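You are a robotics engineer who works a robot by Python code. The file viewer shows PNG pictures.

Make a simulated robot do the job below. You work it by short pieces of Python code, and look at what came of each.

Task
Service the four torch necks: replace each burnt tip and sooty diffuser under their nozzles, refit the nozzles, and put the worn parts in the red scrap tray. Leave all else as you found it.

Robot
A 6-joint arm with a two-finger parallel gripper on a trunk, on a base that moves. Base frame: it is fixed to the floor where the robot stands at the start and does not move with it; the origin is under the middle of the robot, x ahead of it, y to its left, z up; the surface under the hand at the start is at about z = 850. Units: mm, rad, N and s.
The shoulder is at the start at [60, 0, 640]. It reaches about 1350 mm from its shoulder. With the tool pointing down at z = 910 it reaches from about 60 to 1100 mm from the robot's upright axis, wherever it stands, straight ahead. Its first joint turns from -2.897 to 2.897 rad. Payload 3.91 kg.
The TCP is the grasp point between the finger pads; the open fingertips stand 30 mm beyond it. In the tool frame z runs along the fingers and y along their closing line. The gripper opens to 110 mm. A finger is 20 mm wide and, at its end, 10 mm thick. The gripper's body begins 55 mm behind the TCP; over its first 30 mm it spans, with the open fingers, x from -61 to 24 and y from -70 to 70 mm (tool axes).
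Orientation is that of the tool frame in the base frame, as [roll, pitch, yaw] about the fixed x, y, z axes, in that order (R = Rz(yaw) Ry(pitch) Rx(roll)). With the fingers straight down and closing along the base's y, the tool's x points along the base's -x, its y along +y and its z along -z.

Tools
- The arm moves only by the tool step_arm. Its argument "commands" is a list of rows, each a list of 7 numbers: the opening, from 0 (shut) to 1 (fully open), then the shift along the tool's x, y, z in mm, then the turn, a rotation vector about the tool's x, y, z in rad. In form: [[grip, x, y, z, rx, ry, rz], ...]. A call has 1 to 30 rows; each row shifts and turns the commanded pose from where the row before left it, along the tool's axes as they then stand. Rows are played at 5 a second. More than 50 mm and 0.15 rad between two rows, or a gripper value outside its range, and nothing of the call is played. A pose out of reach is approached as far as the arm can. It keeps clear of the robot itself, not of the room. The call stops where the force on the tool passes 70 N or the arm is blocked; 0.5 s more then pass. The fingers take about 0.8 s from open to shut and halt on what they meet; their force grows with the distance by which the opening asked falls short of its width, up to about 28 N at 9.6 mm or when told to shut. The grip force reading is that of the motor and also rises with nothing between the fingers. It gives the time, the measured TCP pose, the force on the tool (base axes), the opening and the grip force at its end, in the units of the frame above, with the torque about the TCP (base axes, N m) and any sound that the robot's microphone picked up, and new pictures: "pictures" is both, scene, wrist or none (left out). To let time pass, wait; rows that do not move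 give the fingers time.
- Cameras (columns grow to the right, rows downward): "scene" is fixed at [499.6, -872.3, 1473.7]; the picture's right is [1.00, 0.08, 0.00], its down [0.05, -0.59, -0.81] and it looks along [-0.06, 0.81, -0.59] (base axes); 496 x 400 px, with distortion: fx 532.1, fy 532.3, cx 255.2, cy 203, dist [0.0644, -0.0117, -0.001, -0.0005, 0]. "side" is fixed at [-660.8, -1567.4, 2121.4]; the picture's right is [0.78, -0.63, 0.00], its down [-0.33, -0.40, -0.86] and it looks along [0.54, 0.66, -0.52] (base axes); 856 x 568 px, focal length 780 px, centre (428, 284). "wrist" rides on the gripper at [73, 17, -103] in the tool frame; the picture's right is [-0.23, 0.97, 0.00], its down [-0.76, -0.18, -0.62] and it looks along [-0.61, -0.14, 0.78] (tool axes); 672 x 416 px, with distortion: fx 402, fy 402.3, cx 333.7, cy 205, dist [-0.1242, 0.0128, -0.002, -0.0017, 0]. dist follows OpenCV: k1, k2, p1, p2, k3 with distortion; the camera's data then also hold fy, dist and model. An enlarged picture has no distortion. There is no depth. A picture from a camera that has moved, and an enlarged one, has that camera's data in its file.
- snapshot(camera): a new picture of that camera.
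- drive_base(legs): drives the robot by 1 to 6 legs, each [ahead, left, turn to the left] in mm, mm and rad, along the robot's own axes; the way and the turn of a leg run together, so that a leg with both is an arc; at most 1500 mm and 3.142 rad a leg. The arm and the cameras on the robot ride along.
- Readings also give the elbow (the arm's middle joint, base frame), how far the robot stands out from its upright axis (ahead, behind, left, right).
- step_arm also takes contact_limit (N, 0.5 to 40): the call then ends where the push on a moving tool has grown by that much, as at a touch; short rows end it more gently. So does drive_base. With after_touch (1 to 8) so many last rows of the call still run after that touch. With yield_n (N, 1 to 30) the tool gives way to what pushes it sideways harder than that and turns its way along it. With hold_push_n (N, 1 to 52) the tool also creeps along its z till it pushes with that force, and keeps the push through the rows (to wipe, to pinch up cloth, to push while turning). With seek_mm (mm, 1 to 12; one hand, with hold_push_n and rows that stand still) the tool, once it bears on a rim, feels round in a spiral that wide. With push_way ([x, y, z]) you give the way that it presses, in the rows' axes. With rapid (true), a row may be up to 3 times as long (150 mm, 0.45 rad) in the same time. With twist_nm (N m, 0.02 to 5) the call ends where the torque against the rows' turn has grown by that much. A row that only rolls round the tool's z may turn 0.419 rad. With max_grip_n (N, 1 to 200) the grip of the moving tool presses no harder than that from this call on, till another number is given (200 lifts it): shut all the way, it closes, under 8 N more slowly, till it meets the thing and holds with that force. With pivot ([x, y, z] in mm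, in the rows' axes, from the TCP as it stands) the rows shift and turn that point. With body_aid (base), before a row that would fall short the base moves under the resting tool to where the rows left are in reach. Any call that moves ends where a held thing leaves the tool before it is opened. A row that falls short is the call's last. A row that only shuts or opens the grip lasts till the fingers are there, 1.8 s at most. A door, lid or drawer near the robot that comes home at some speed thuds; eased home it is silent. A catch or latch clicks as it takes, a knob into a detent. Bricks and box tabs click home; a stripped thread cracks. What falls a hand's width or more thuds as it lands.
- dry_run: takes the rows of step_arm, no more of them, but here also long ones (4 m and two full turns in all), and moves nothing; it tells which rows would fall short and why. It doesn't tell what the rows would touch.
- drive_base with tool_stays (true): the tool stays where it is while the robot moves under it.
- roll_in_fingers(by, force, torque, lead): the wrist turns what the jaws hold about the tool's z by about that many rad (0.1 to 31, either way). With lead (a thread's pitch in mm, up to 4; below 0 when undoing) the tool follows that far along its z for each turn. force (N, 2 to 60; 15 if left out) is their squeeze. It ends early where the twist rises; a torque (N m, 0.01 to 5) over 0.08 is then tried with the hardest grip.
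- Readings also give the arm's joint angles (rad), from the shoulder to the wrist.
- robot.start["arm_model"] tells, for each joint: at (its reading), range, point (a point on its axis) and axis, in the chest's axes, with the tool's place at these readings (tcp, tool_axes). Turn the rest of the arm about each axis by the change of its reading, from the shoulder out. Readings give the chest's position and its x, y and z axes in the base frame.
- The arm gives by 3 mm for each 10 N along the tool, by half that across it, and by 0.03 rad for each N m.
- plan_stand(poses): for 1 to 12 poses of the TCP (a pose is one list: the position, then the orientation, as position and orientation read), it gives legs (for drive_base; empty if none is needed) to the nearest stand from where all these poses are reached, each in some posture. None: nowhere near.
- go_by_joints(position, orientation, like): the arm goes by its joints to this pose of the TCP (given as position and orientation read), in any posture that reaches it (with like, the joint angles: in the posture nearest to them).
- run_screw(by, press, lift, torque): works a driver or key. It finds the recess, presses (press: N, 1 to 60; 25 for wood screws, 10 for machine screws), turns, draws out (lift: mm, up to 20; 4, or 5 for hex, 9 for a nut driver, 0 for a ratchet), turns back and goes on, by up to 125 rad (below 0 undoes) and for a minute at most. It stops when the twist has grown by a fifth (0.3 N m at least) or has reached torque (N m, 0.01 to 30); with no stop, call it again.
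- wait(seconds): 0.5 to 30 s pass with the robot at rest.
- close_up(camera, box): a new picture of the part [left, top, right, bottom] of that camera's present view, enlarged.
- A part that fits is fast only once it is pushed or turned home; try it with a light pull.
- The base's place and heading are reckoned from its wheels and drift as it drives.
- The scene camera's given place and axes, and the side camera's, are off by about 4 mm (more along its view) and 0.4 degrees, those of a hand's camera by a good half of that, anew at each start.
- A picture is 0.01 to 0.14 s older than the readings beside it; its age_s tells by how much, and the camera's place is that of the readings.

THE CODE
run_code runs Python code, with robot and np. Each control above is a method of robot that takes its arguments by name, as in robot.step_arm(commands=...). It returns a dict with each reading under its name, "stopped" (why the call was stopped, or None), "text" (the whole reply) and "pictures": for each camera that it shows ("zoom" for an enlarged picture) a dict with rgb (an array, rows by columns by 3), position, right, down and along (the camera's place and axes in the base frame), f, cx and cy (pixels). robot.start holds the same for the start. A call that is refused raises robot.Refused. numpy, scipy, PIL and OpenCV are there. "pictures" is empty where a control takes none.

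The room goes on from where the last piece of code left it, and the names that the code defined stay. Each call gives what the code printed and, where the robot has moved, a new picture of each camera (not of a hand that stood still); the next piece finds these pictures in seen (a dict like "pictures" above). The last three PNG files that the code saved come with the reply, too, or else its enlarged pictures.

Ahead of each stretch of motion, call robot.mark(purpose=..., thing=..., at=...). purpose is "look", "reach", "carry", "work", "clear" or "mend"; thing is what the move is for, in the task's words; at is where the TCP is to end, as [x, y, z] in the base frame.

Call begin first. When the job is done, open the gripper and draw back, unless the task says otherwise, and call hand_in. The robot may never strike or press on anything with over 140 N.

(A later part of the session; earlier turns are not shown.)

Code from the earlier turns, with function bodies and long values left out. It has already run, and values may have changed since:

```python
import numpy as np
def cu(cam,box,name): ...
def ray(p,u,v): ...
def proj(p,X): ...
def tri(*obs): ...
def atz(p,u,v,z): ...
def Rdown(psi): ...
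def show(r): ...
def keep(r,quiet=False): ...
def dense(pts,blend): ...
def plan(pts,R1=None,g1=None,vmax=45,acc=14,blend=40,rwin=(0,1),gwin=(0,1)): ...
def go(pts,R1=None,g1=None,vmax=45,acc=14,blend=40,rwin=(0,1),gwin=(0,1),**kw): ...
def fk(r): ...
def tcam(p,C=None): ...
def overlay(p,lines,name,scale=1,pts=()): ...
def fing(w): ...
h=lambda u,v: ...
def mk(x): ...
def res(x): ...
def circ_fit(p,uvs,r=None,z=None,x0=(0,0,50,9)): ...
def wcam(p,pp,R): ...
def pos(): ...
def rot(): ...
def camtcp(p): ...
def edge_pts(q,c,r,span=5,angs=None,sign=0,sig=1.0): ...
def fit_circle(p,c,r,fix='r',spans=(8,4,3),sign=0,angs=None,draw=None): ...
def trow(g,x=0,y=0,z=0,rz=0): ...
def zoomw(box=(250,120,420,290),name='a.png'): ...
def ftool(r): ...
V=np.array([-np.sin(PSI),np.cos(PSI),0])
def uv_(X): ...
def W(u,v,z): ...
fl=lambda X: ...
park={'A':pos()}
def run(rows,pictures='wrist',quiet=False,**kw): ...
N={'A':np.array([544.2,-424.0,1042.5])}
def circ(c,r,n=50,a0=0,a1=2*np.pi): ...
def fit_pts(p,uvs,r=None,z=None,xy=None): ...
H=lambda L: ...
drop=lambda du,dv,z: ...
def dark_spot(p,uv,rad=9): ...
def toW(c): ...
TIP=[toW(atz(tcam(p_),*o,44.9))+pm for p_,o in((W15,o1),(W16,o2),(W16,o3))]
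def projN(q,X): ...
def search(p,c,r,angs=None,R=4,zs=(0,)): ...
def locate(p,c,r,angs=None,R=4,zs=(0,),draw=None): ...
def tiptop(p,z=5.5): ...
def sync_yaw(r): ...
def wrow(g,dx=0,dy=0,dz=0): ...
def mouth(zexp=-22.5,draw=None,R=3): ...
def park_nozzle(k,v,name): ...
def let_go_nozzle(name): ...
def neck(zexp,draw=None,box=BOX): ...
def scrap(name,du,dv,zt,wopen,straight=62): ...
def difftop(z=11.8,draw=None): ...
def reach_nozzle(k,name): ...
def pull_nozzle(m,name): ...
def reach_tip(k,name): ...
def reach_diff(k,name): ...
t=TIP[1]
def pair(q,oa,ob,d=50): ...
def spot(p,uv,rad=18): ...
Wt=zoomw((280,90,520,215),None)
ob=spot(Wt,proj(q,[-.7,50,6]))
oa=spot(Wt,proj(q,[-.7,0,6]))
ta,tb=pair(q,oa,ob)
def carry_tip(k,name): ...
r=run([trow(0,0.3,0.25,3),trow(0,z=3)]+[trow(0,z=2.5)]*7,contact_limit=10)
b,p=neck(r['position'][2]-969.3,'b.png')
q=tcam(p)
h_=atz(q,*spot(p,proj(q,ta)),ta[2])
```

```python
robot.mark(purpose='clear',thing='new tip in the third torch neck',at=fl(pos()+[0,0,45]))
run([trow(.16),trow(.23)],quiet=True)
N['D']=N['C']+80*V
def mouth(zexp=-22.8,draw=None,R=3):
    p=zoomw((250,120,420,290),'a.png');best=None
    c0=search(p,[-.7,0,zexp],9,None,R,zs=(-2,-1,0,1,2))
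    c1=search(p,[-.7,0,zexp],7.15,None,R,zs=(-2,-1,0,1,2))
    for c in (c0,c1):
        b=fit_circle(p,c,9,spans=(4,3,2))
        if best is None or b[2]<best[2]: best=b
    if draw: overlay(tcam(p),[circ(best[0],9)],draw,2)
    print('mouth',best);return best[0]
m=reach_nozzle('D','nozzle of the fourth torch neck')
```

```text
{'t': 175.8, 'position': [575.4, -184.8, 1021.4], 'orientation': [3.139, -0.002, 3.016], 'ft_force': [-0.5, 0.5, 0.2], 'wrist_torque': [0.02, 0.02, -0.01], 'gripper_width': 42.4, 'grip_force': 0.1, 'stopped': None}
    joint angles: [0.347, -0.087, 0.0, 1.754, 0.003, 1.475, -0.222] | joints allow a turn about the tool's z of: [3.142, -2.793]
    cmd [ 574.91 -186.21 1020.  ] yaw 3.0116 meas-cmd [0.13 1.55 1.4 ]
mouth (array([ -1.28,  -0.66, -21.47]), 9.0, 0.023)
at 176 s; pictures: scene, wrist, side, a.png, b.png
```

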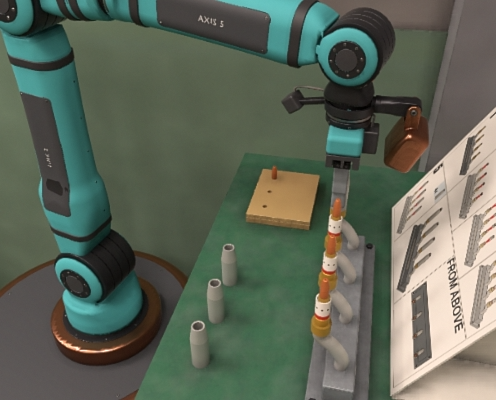

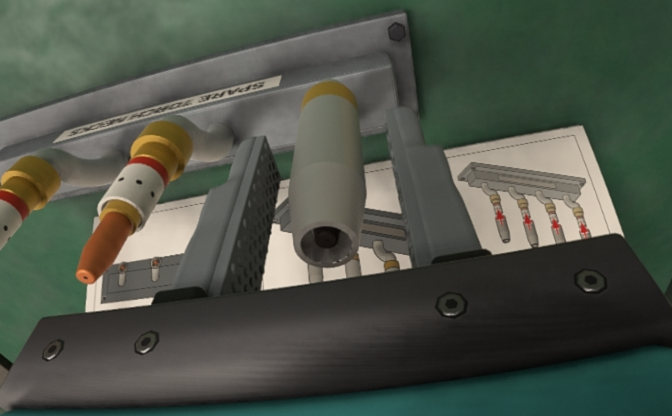

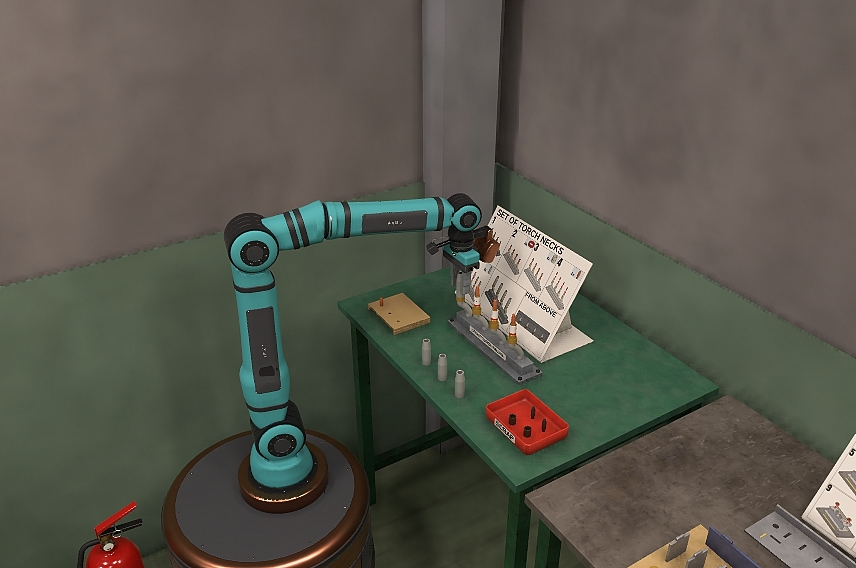

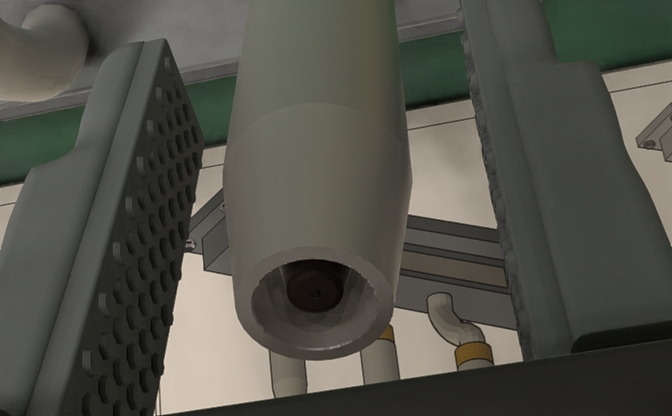

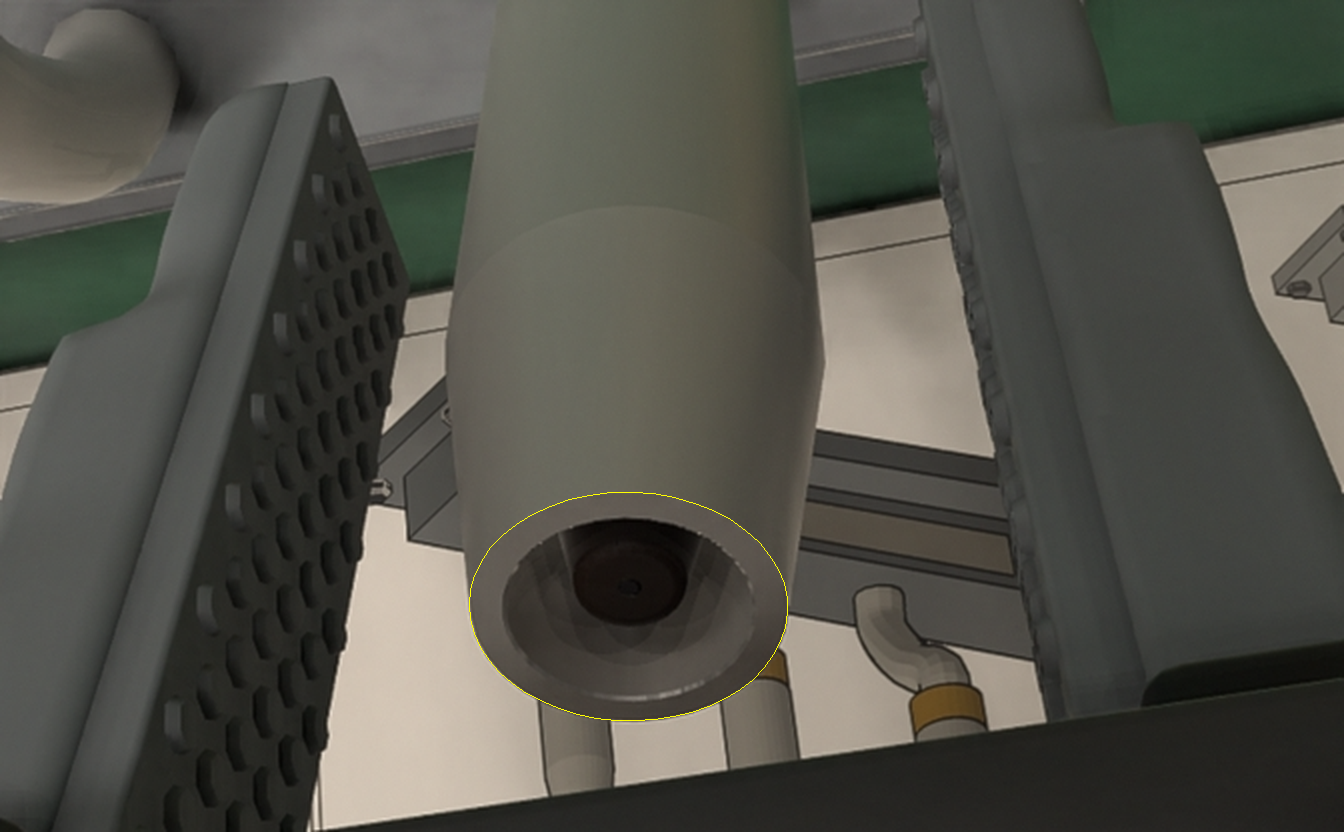

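```python
r=pull_nozzle(m,'nozzle of the fourth torch neck')
assert not r['stopped']
def park_nozzle(k,v,name,zt=899.5):
    robot.mark(purpose='carry',thing=name,at=fl(W(-160,v,zt)))
    p=pos()
    r=go([[p[0],p[1],1132],W(-160,v,1112),W(-160,v,zt+7)],blend=[28,70],vmax=42,acc=12)
    if r['stopped']: return r
    r=run([trow(0,z=2.5)]*7,contact_limit=4)
    park[k]=pos()
    return r
r=park_nozzle('D',240,'nozzle of the fourth torch neck',901)
assert r['stopped'] and 898<park['D'][2]<904
let_go_nozzle('nozzle of the fourth torch neck')
S6=cu('side',[435,255,515,335],'c.png')
N['D']=N['D']+[.4,.3,0]
b=reach_tip('D','burnt tip of the fourth torch neck')
```

```text
{'t': 177.6, 'position': [575.2, -186.6, 1021.3], 'orientation': [3.136, 0.003, 3.015], 'ft_force': [0.8, 0.8, 0.1], 'wrist_torque': [0.02, 0.04, 0.01], 'gripper_width': 24.6, 'grip_force': 28.0, 'stopped': None}
    mean force: [0.33, 1.31, -0.15] | joint angles: [0.351, -0.087, 0.0, 1.754, 0.007, 1.47, -0.225] | joints allow a turn about the tool's z of: [3.142, -2.793]
    cmd [ 575.37 -186.61 1020.  ] yaw 3.0116 meas-cmd [-0.17  0.75  1.12]
mouth (array([ -0.1 ,  -0.01, -21.73]), 9.0, 0.021)
{'t': 180.4, 'position': [573.2, -186.0, 1069.0], 'orientation': [-3.141, 0.002, 3.016], 'ft_force': [0.1, -0.1, -0.8], 'wrist_torque': [0.02, 0.01, -0.02], 'gripper_width': 24.6, 'grip_force': 28.2, 'stopped': None}
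    joint angles: [0.349, -0.086, 0.0, 1.665, 0.002, 1.559, -0.223] | joints allow a turn about the tool's z of: [3.142, -2.793] | heard: pop
    cmd [ 575.37 -186.61 1068.2 ] yaw 3.0116 meas-cmd [-1.62  0.52  1.01]
mouth (array([ -0.17,  -0.1 , -21.62]), 9.0, 0.017)
{'t': 184.2, 'position': [416.3, -166.0, 907.9], 'orientation': [-3.141, 0.002, 3.016], 'ft_force': [-0.7, -0.1, -1.2], 'wrist_torque': [-0.01, 0.02, 0.0], 'gripper_width': 24.6, 'grip_force': 28.2, 'stopped': None}
    joint angles: [0.436, -0.33, 0.0, 2.171, 0.002, 1.297, -0.311] | joints allow a turn about the tool's z of: [3.316, -2.618]
    cmd [ 417.24 -164.6   908.  ] yaw 3.0116 meas-cmd [-0.38 -1.17 -0.06]
{'t': 185.8, 'position': [416.7, -164.3, 900.8], 'orientation': [-3.141, 0.002, 3.016], 'ft_force': [-0.4, 0.1, 0.4], 'wrist_torque': [-0.04, 0.02, 0.0], 'gripper_width': 24.6, 'grip_force': 28.2, 'stopped': "stopped in row 6: the force on the tool changed by as much as was asked; the commanded pose now lies on the row's line, as far along as the tool got"}
    joint angles: [0.433, -0.328, 0.0, 2.183, 0.0, 1.283, -0.307] | joints allow a turn about the tool's z of: [3.316, -2.618] | stopped in row 6: the force on the tool changed by as much as was asked; the commanded pose now lies on the row's line, as far along as the tool got
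    cmd [ 417.24 -164.6   900.93] yaw 3.0116 meas-cmd [-0.02  0.54  0.  ]
{'position': array([ -660.8, -1567.4,  2121.4]), 'right': array([ 0.78, -0.63,  0.  ]), 'down': array([-0.33, -0.4 , -0.86]), 'along': array([ 0.54,  0.66, -0.52]), 'f': 5540.0, 'cx': 94.3, 'cy': 205.9, 'age_s': 0.047} (568, 856, 3)
{'t': 189.8, 'position': [574.9, -186.5, 1046.3], 'orientation': [3.138, 0.0, 3.011], 'ft_force': [-0.3, 0.8, -0.4], 'wrist_torque': [0.01, -0.01, -0.01], 'gripper_width': 24.8, 'grip_force': 0.0, 'stopped': None}
    joint angles: [0.347, -0.086, 0.0, 1.707, 0.003, 1.518, -0.216] | joints allow a turn about the tool's z of: [3.142, -2.793]
    cmd [ 575.31 -185.91 1045.5 ] yaw 3.0116 meas-cmd [-0.02 -0.33  1.21]
band (array([-0.29, -0.53, 77.42]), 12.5, 0.031)
at 190 s; pictures: scene, wrist, side, c.png, a.png, b.png
```

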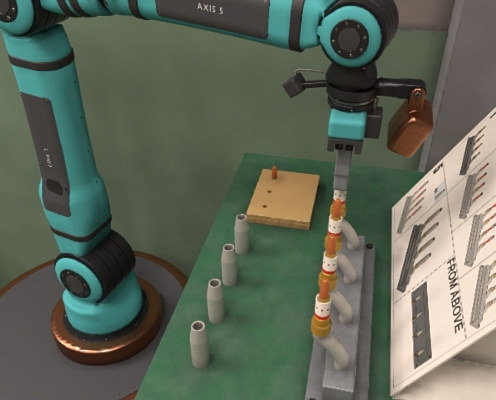

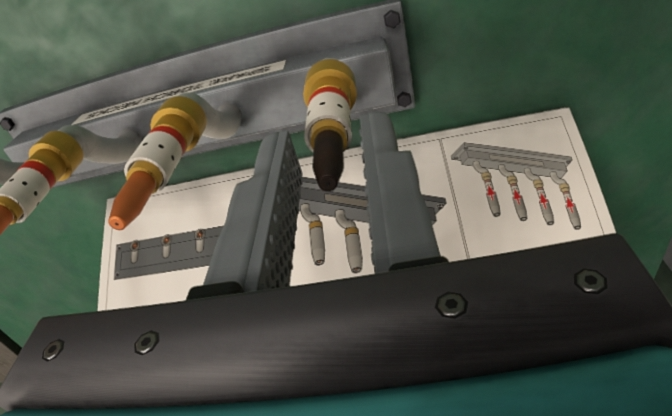

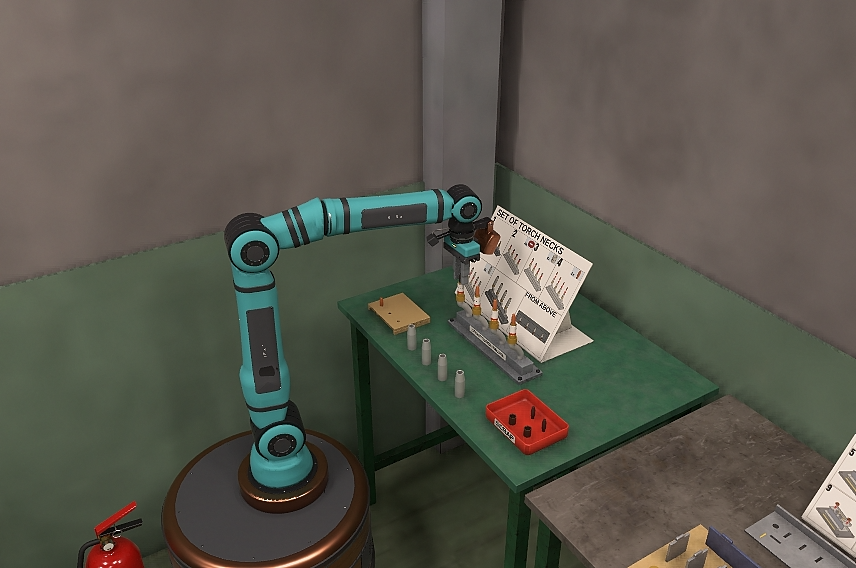

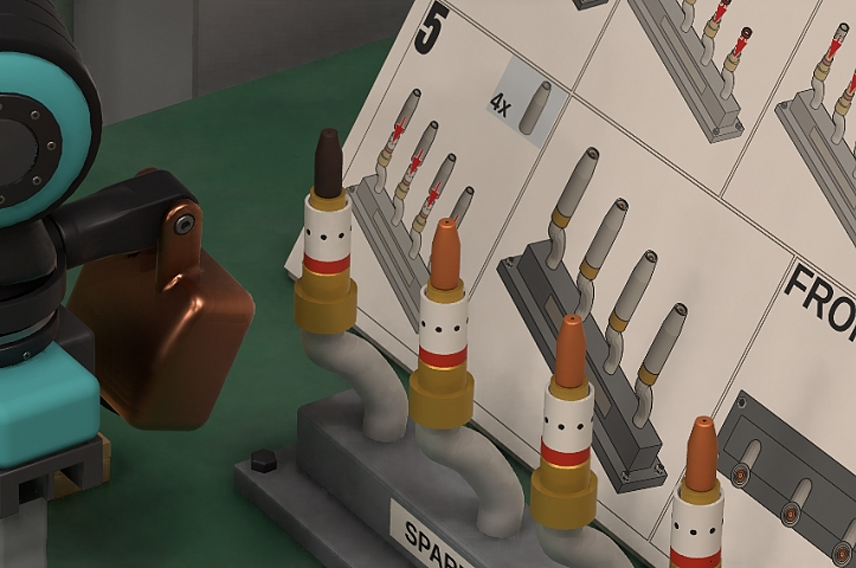

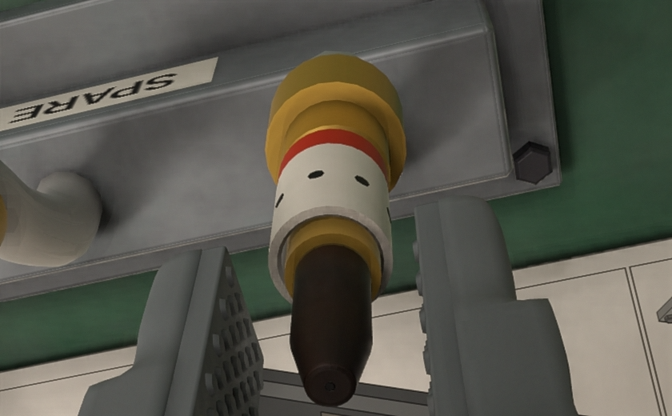

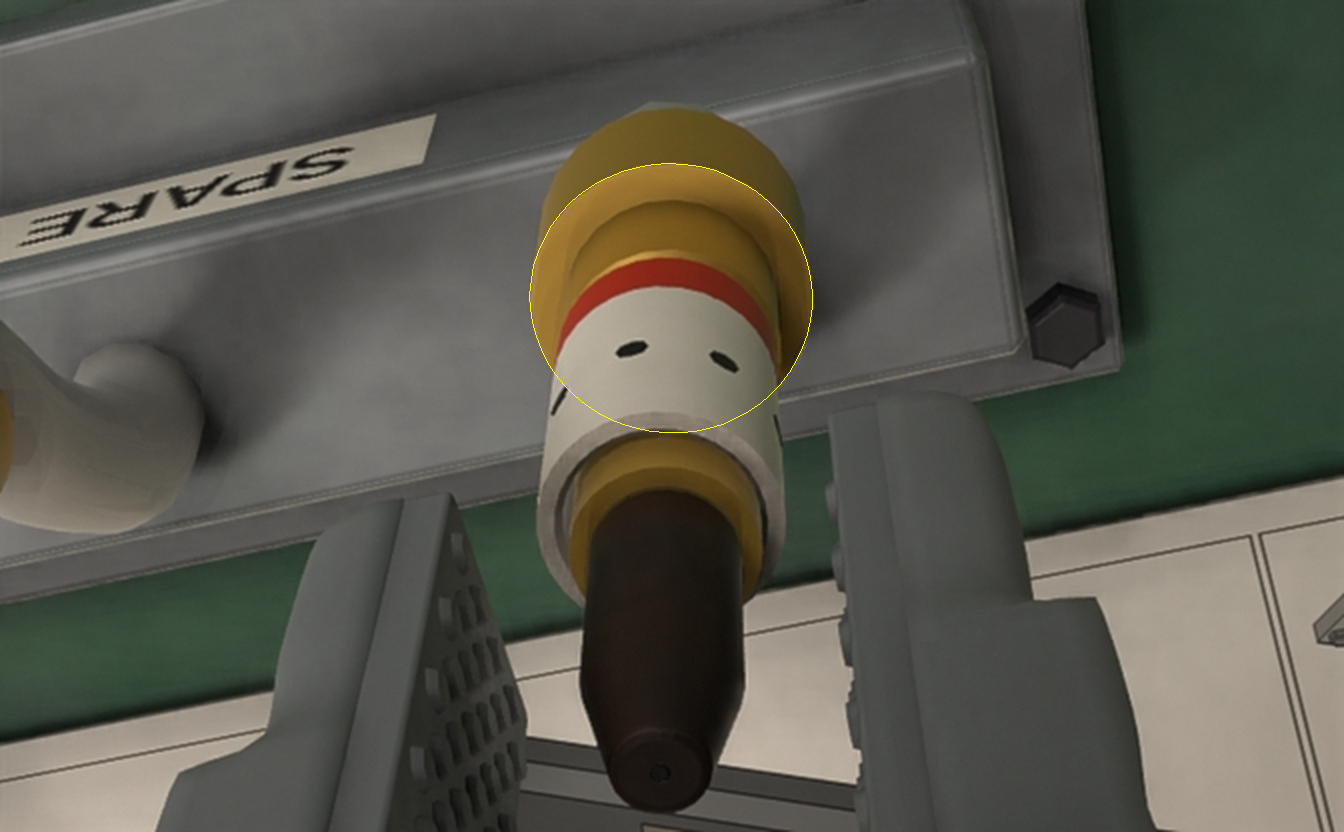

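```python
r=run([trow(.13,0.2,-0.25,0.6),trow(0),trow(0),trow(0)])
assert 8.5<r['gripper_width']<11
b,p=neck(77)
robot.mark(purpose='work',thing='burnt tip of the fourth torch neck',at=fl(pos()+[0,0,14]))
r=run([trow(0,z=-2),trow(0,z=-3),trow(0,z=-4),trow(0,z=-4.9)],contact_limit=6)
assert not r['stopped']
r=scrap('burnt tip',2,46,895+(b[2]-75.7),21,straight=62)
t=TIP[2];p=pos();print(t)
robot.mark(purpose='reach',thing='new tip on the board',at=fl(t+[0,0,5.5]))
r=go([[p[0],p[1],1040],[t[0],t[1],1040],[t[0],t[1],904.5]],g1=24/110,blend=[100,90],vmax=48,acc=12)
Wt=zoomw((170,100,400,215),'a.png');q=tcam(Wt)
oa=spot(Wt,proj(q,[-.7,0,8]));print(oa,atz(q,*oa,8))
hole=locate(Wt,[-.7,-50,36],4.0,None,R=3,zs=(-2,0,2),draw='b.png');print(hole)
S8=cu('side',[480,385,575,455],'c.png')
```

```text
{'t': 190.9, 'position': [574.9, -186.9, 1046.0], 'orientation': [3.137, -0.001, 3.011], 'ft_force': [-0.2, -0.4, 0.4], 'wrist_torque': [-0.02, -0.02, -0.03], 'gripper_width': 9.6, 'grip_force': 28.2, 'stopped': None}
    mean force: [0.17, -0.46, 0.45] | joint angles: [0.349, -0.086, 0.0, 1.707, 0.003, 1.52, -0.216] | joints allow a turn about the tool's z of: [3.142, -2.793]
    cmd [ 575.08 -186.13 1044.9 ] yaw 3.0116 meas-cmd [ 0.22 -0.51  1.53]
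band (array([-0.34, -0.18, 77.11]), 12.5, 0.032)
{'t': 192.2, 'position': [573.8, -187.0, 1059.2], 'orientation': [3.137, -0.001, 3.011], 'ft_force': [-0.1, 0.7, -0.4], 'wrist_torque': [-0.01, 0.0, 0.0], 'gripper_width': 9.6, 'grip_force': 28.1, 'stopped': None}
    joint angles: [0.351, -0.084, 0.0, 1.681, 0.003, 1.543, -0.22] | joints allow a turn about the tool's z of: [3.142, -2.793]
    cmd [ 575.08 -186.13 1058.8 ] yaw 3.0116 meas-cmd [-0.16 -1.15  0.23]
{'t': 196.7, 'position': [440.9, -555.7, 902.0], 'orientation': [3.137, -0.001, 3.011], 'ft_force': [0.0, -0.4, 0.0], 'wrist_torque': [0.01, -0.02, -0.01], 'gripper_width': 9.6, 'grip_force': 28.3, 'stopped': None}
    joint angles: [0.972, 0.145, 0.0, 1.712, 0.003, 1.285, -0.841] | joints allow a turn about the tool's z of: [3.84, -2.094]
    cmd [ 440.08 -555.67  902.41] yaw 3.0116 meas-cmd [ 0.49  0.17 -1.01]
{'t': 197.6, 'position': [440.2, -555.2, 897.1], 'orientation': [3.139, -0.002, 3.011], 'ft_force': [0.0, 0.1, -0.2], 'wrist_torque': [0.01, 0.01, 0.02], 'gripper_width': 9.6, 'grip_force': 28.0, 'stopped': None}
    joint angles: [0.972, 0.148, 0.0, 1.717, 0.003, 1.276, -0.841] | joints allow a turn about the tool's z of: [3.84, -2.094]
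    cmd [ 440.08 -555.67  896.41] yaw 3.0116 meas-cmd [0.5  0.67 0.69]
[462.3   39.68 896.74]
{'t': 204.0, 'position': [461.1, 40.3, 904.8], 'orientation': [3.141, -0.002, 3.011], 'ft_force': [-0.5, 0.3, 0.6], 'wrist_torque': [0.01, -0.02, 0.0], 'gripper_width': 22.5, 'grip_force': 0.1, 'stopped': None}
    joint angles: [-0.099, -0.309, 0.0, 2.161, 0.002, 1.29, 0.23] | joints allow a turn about the tool's z of: [2.793, -3.142]
    cmd [462.3   39.68 904.5 ] yaw 3.0116 meas-cmd [-0.6   0.69  0.34]
(np.float64(469.22993197278913), np.float64(280.0710884353741)) [-0.91  0.15  8.  ]
(array([  4.31, -44.61,  24.84]), 4.0, 0.014)
{'position': array([ -660.8, -1567.4,  2121.4]), 'right': array([ 0.78, -0.63,  0.  ]), 'down': array([-0.33, -0.4 , -0.86]), 'along': array([ 0.54,  0.66, -0.52]), 'f': 6331.4, 'cx': -379.4, 'cy': -819.5, 'age_s': 0.032} (568, 856, 3)
at 204 s; pictures: scene, wrist, side, a.png, b.png, c.png
```

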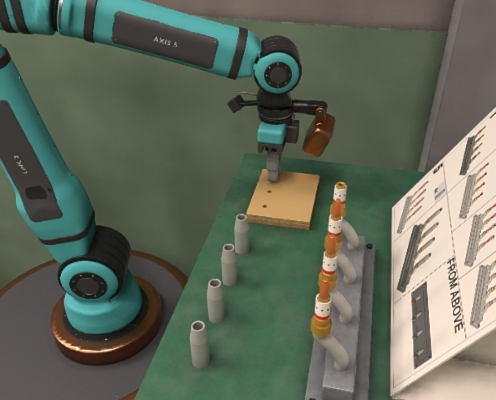

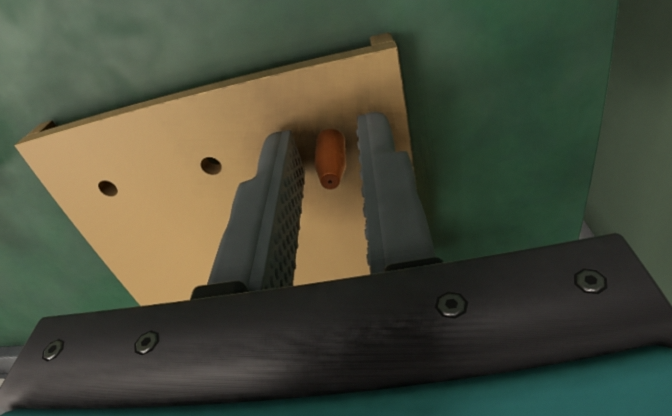

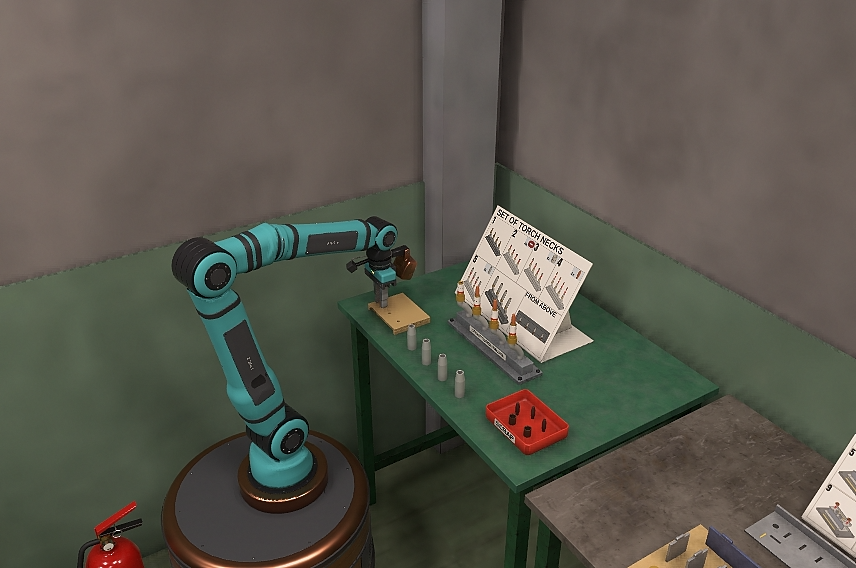

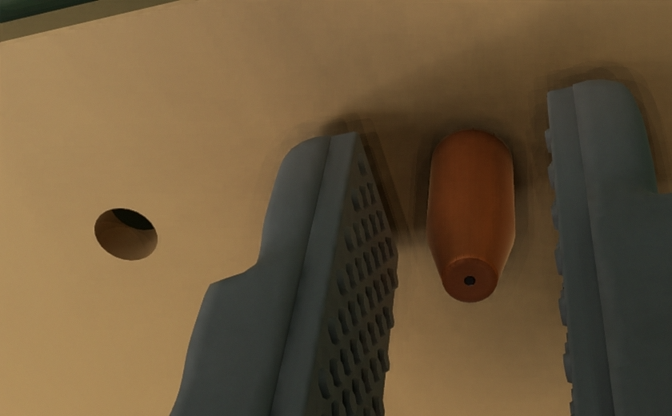

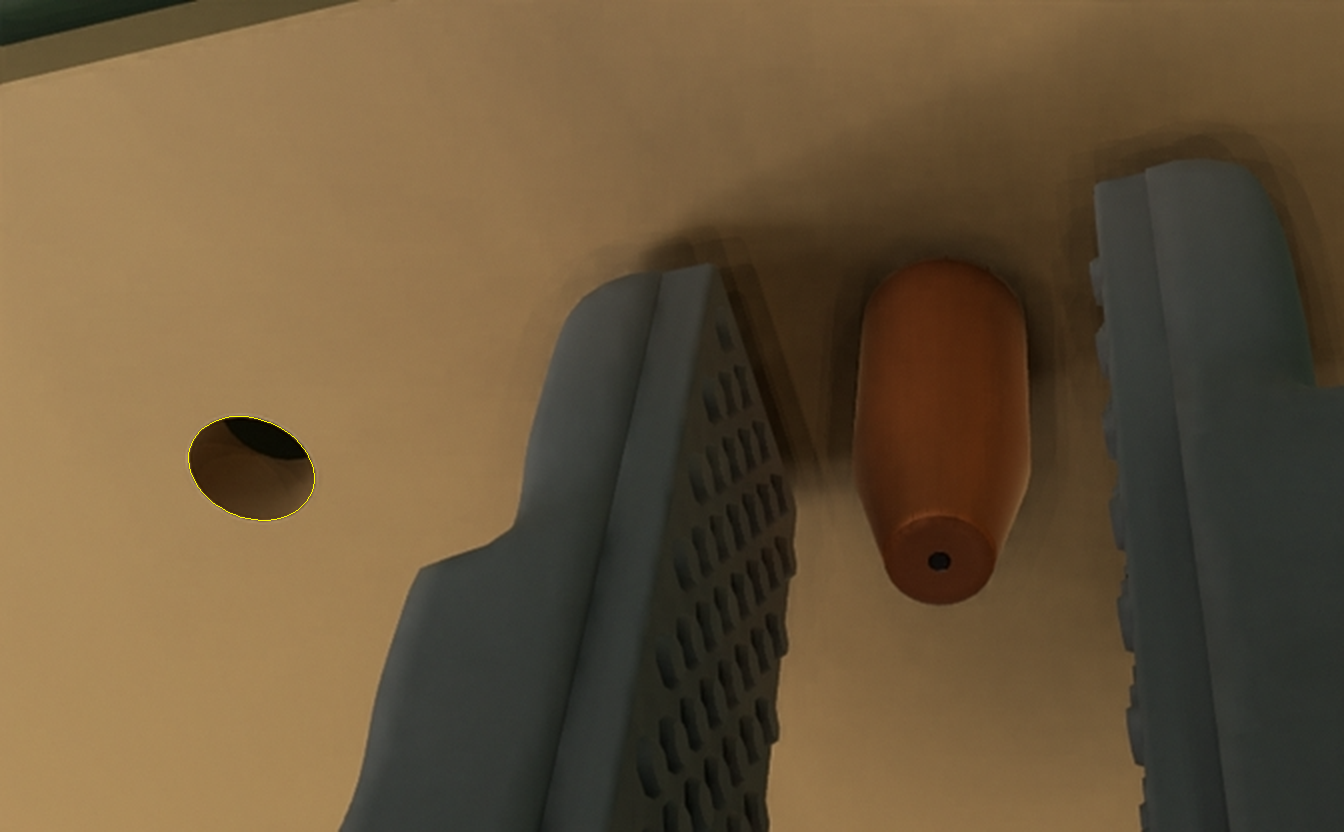

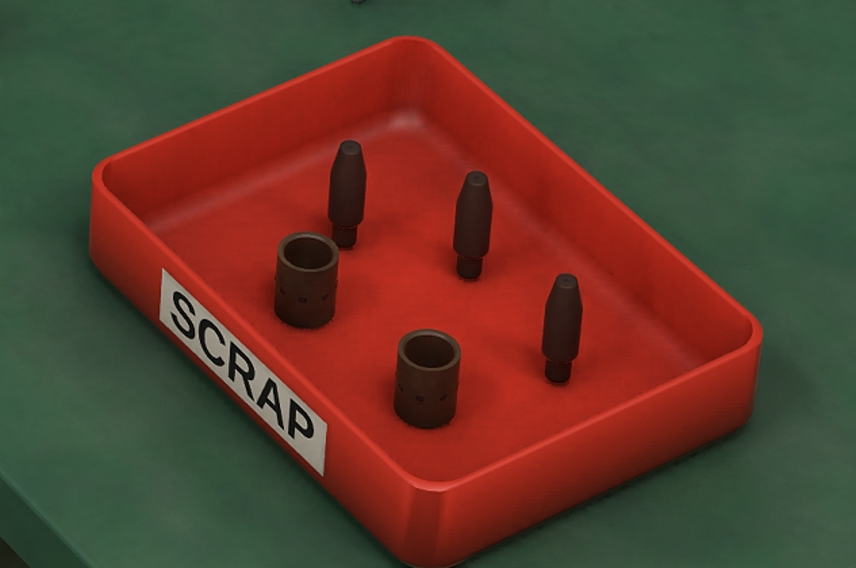

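```python
def tip_by_hole():
    Wt=zoomw((170,100,400,215),None);q=tcam(Wt)
    oa=spot(Wt,proj(q,[-.7,0,7]));hc=locate(Wt,[-.9,-50,34.5],4.33,None,R=3,zs=(-2,0,2));oh=proj(q,hc[0])
    f=lambda z:np.linalg.norm((atz(q,*oa,z)-atz(q,*oh,z+27.6))[:2]);z=7+(50-f(7))/(f(8)-f(7))
    print('tip',atz(q,*oa,z),'hole',atz(q,*oh,z+27.6),hc[2]);return atz(q,*oa,z)
ta=tip_by_hole()
r=run([trow(.14,0,0.2,min(1.8,max(0,ta[2]-6))),trow(0),trow(0),trow(0)])
assert 8.5<r['gripper_width']<11
ta=tip_by_hole()
N['D']=np.array([574.9,-186.3,1042.4])
b,h_=carry_tip('D','fourth torch neck')
```

```text
tip [-0.46  0.26  7.34] hole [ -1.3  -49.73  34.94] 0.016
{'t': 205.0, 'position': [461.0, 40.2, 904.4], 'orientation': [3.141, -0.004, 3.011], 'ft_force': [0.6, -0.5, 2.9], 'wrist_torque': [-0.03, 0.01, -0.01], 'gripper_width': 9.3, 'grip_force': 28.5, 'stopped': None}
    mean force: [0.14, 0.15, 2.42] | joint angles: [-0.099, -0.307, 0.0, 2.161, 0.002, 1.29, 0.23] | joints allow a turn about the tool's z of: [2.793, -3.142]
    cmd [462.32  39.88 903.16] yaw 3.0116 meas-cmd [-0.71  0.43  1.3 ]
tip [-1.41 -0.14  8.23] hole [ -2.1  -50.13  35.83] 0.017
{'t': 206.1, 'position': [462.9, 40.1, 916.2], 'orientation': [3.141, -0.002, 3.011], 'ft_force': [-0.6, -0.4, 0.4], 'wrist_torque': [-0.01, -0.02, 0.0], 'gripper_width': 9.3, 'grip_force': 28.0, 'stopped': None}
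    joint angles: [-0.099, -0.311, 0.0, 2.142, 0.002, 1.312, 0.23] | joints allow a turn about the tool's z of: [2.793, -3.142]
    cmd [462.32  39.88 916.16] yaw 3.0116 meas-cmd [ 0.94 -0.28  0.37]
{'t': 209.8, 'position': [575.1, -187.3, 1064.1], 'orientation': [3.141, -0.004, 3.009], 'ft_force': [0.2, -0.5, 0.0], 'wrist_torque': [-0.01, 0.0, 0.01], 'gripper_width': 9.3, 'grip_force': 28.2, 'stopped': None}
    joint angles: [0.349, -0.082, 0.0, 1.67, 0.002, 1.553, -0.218] | joints allow a turn about the tool's z of: [3.142, -2.793]
    cmd [ 574.9 -186.3 1063. ] yaw 3.0116 meas-cmd [ 0.36 -0.73  0.3 ]
band (array([ 0.2 ,  1.06, 94.31]), 12.5, 0.03)
held [-1.46 -0.07  8.23] err [1.66 1.13]
at 210 s; pictures: scene, wrist, side, a.png, b.png
```

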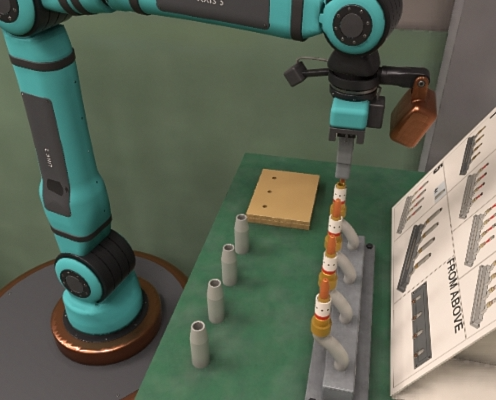

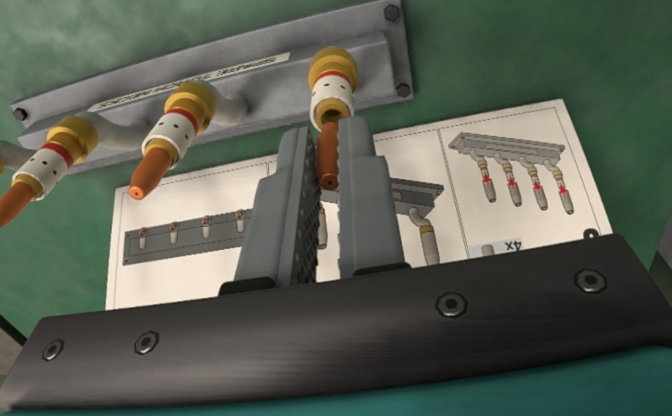

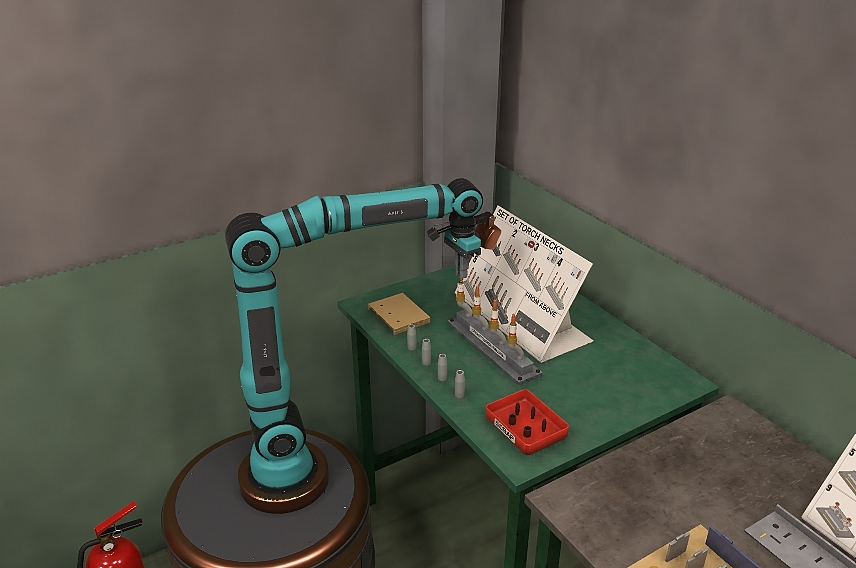

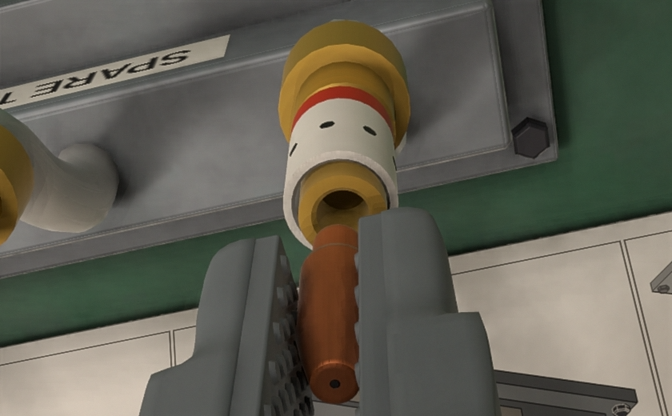

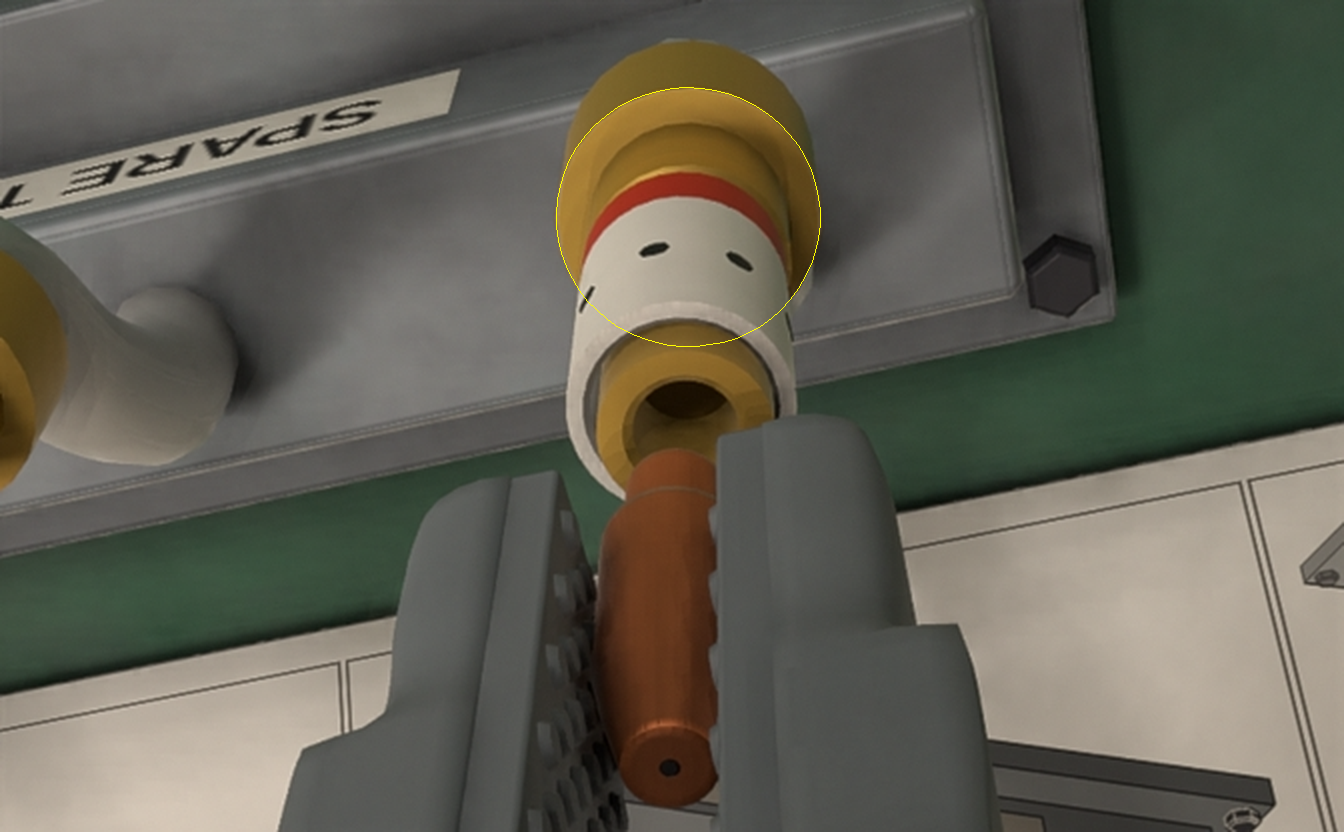

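```python
robot.mark(purpose='work',thing='new tip into the fourth torch neck',at=fl([*N['D'][:2],1048]))
r=run([trow(0,0.9,0.6,3.5)])
b,p=neck(91,'b.png');e=b[:2]-h_[:2];print(e)
if np.linalg.norm(e)<1.3:
    r=run([trow(0,e[0]*.55,e[1]*.55,1.5)]+[trow(0,z=2.5)]*7,contact_limit=10)
    b,p=neck(r['position'][2]-969.3,'b.png');q=tcam(p);h_=atz(q,*spot(p,proj(q,ta)),ta[2]);print('held',h_,'top above band',b[2]-h_[2])
```

```text
{'t': 210.5, 'position': [575.7, -186.6, 1060.4], 'orientation': [3.141, -0.004, 3.011], 'ft_force': [-0.4, -0.2, -0.2], 'wrist_torque': [-0.02, 0.01, 0.0], 'gripper_width': 9.3, 'grip_force': 27.8, 'stopped': None}
    joint angles: [0.347, -0.084, 0.0, 1.681, 0.002, 1.546, -0.216] | joints allow a turn about the tool's z of: [3.142, -2.793]
    cmd [ 574.09 -185.59 1059.5 ] yaw 3.0116 meas-cmd [ 1.24 -0.7   1.04]
band (array([-1.03, -0.13, 90.82]), 12.5, 0.028)
[ 0.43 -0.05]
{'t': 212.8, 'position': [573.9, -187.1, 1048.8], 'orientation': [3.141, -0.004, 3.009], 'ft_force': [0.7, 0.2, 0.6], 'wrist_torque': [0.04, 0.03, 0.0], 'gripper_width': 9.3, 'grip_force': 28.6, 'stopped': "stopped in row 8: the force on the tool changed by as much as was asked; the commanded pose now lies on the row's line, as far along as the tool got"}
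    joint angles: [0.347, -0.086, 0.0, 1.703, 0.0, 1.525, -0.216] | joints allow a turn about the tool's z of: [3.142, -2.793] | stopped in row 8: the force on the tool changed by as much as was asked; the commanded pose now lies on the row's line, as far along as the tool got
    cmd [ 573.85 -185.59 1048.32] yaw 3.0116 meas-cmd [ 0.23 -0.81  0.  ]
band (array([-1.38,  0.  , 79.11]), 12.5, 0.029)
held [-1.55 -0.13  8.23] top above band 70.88576253899389
at 213 s; pictures: scene, wrist, side, a.png, b.png
```

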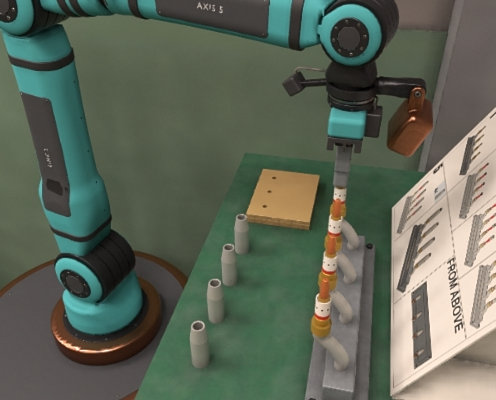

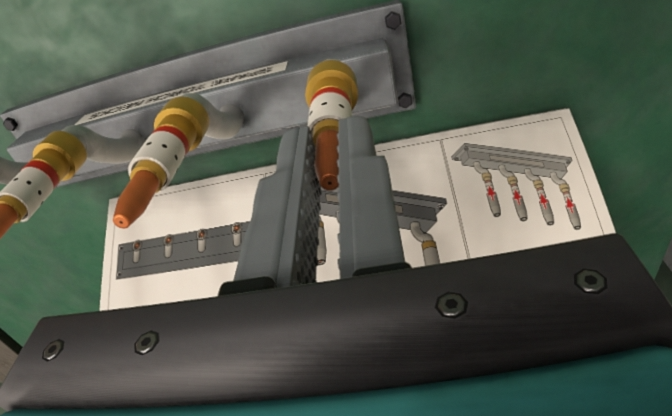

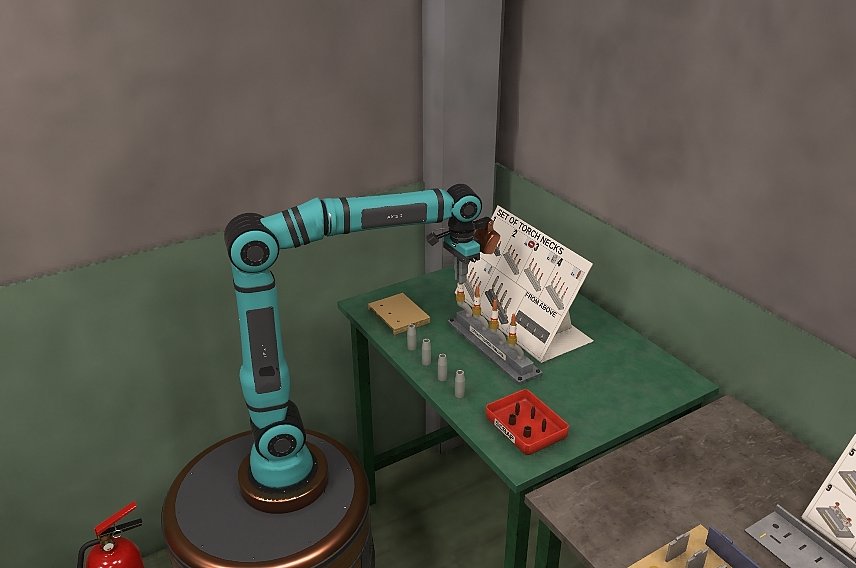

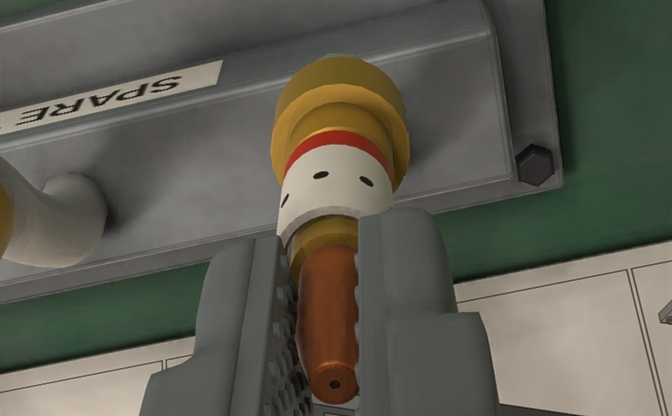

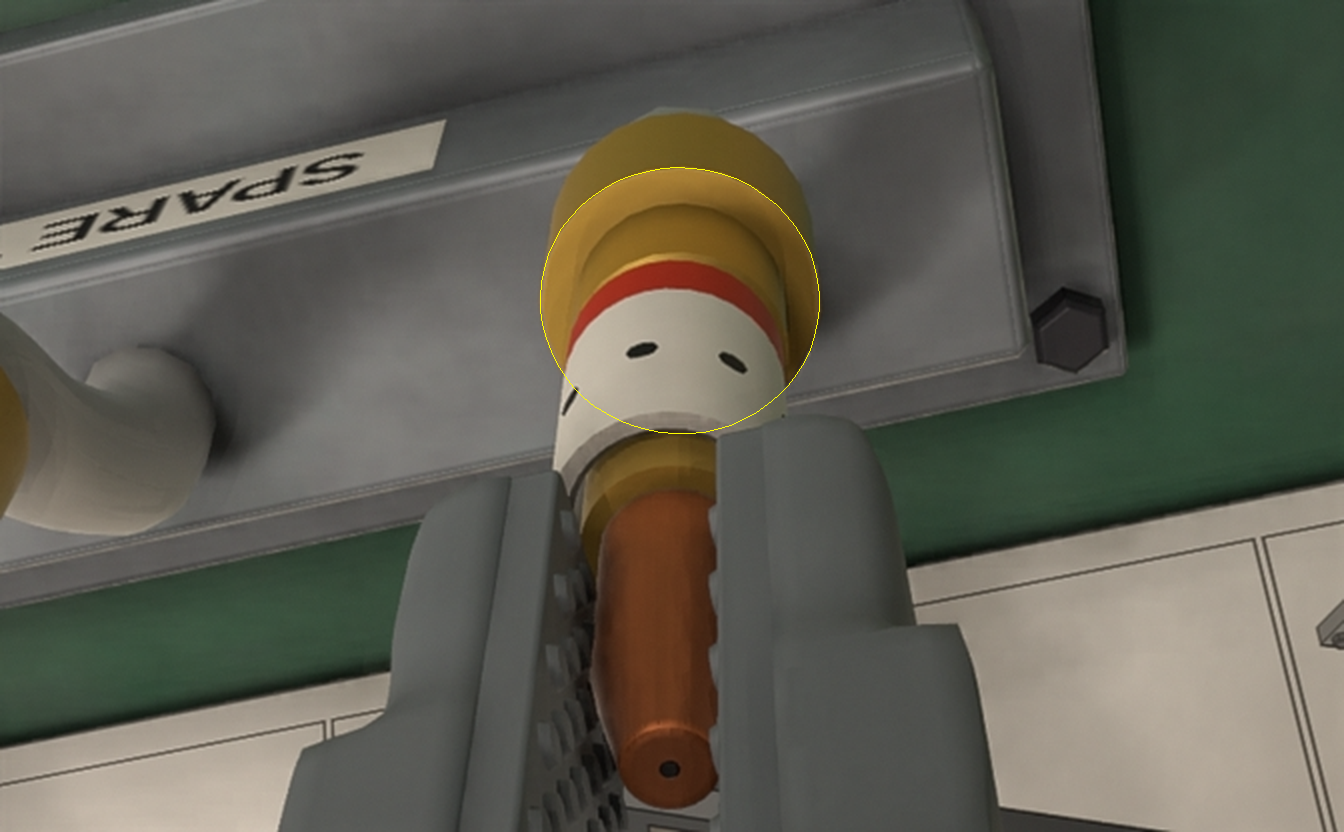

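```python
robot.mark(purpose='clear',thing='new tip in the fourth torch neck',at=fl(pos()+[0,0,45]))
run([trow(.16),trow(.23)],quiet=True)
N['D']=np.array([574.5,-185.8,1042.4])
def reach_parked(k,name):
    t=park[k].copy();t[2]=899.5;p=pos()
    robot.mark(purpose='reach',thing=name,at=fl(t))
    r=go([[p[0],p[1],1110],[t[0],t[1],1098],t],g1=42/110,gwin=(0.05,0.5),blend=[28,75],vmax=42,acc=11)
    return mouth(draw='b.png')
m=reach_parked('D','nozzle of the fourth torch neck')
S6=cu('side',[435,255,535,355],'c.png')
```

```text
{'t': 216.7, 'position': [415.0, -164.1, 899.8], 'orientation': [-3.141, -0.001, 3.012], 'ft_force': [0.1, -0.7, -0.2], 'wrist_torque': [0.01, -0.02, 0.01], 'gripper_width': 41.7, 'grip_force': 0.0, 'stopped': None}
    joint angles: [0.435, -0.328, 0.0, 2.185, 0.002, 1.283, -0.304] | joints allow a turn about the tool's z of: [3.316, -2.618]
    cmd [ 417.24 -164.6   899.5 ] yaw 3.0116 meas-cmd [-1.52  0.53  0.2 ]
mouth (array([ -1.14,   0.13, -23.14]), 9.0, 0.026)
{'position': array([ -660.8, -1567.4,  2121.4]), 'right': array([ 0.78, -0.63,  0.  ]), 'down': array([-0.33, -0.4 , -0.86]), 'along': array([ 0.54,  0.66, -0.52]), 'f': 4432.0, 'cx': 104.2, 'cy': 164.7, 'age_s': 0.049} (568, 856, 3)
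at 217 s; pictures: scene, wrist, side, a.png, b.png, c.png
```

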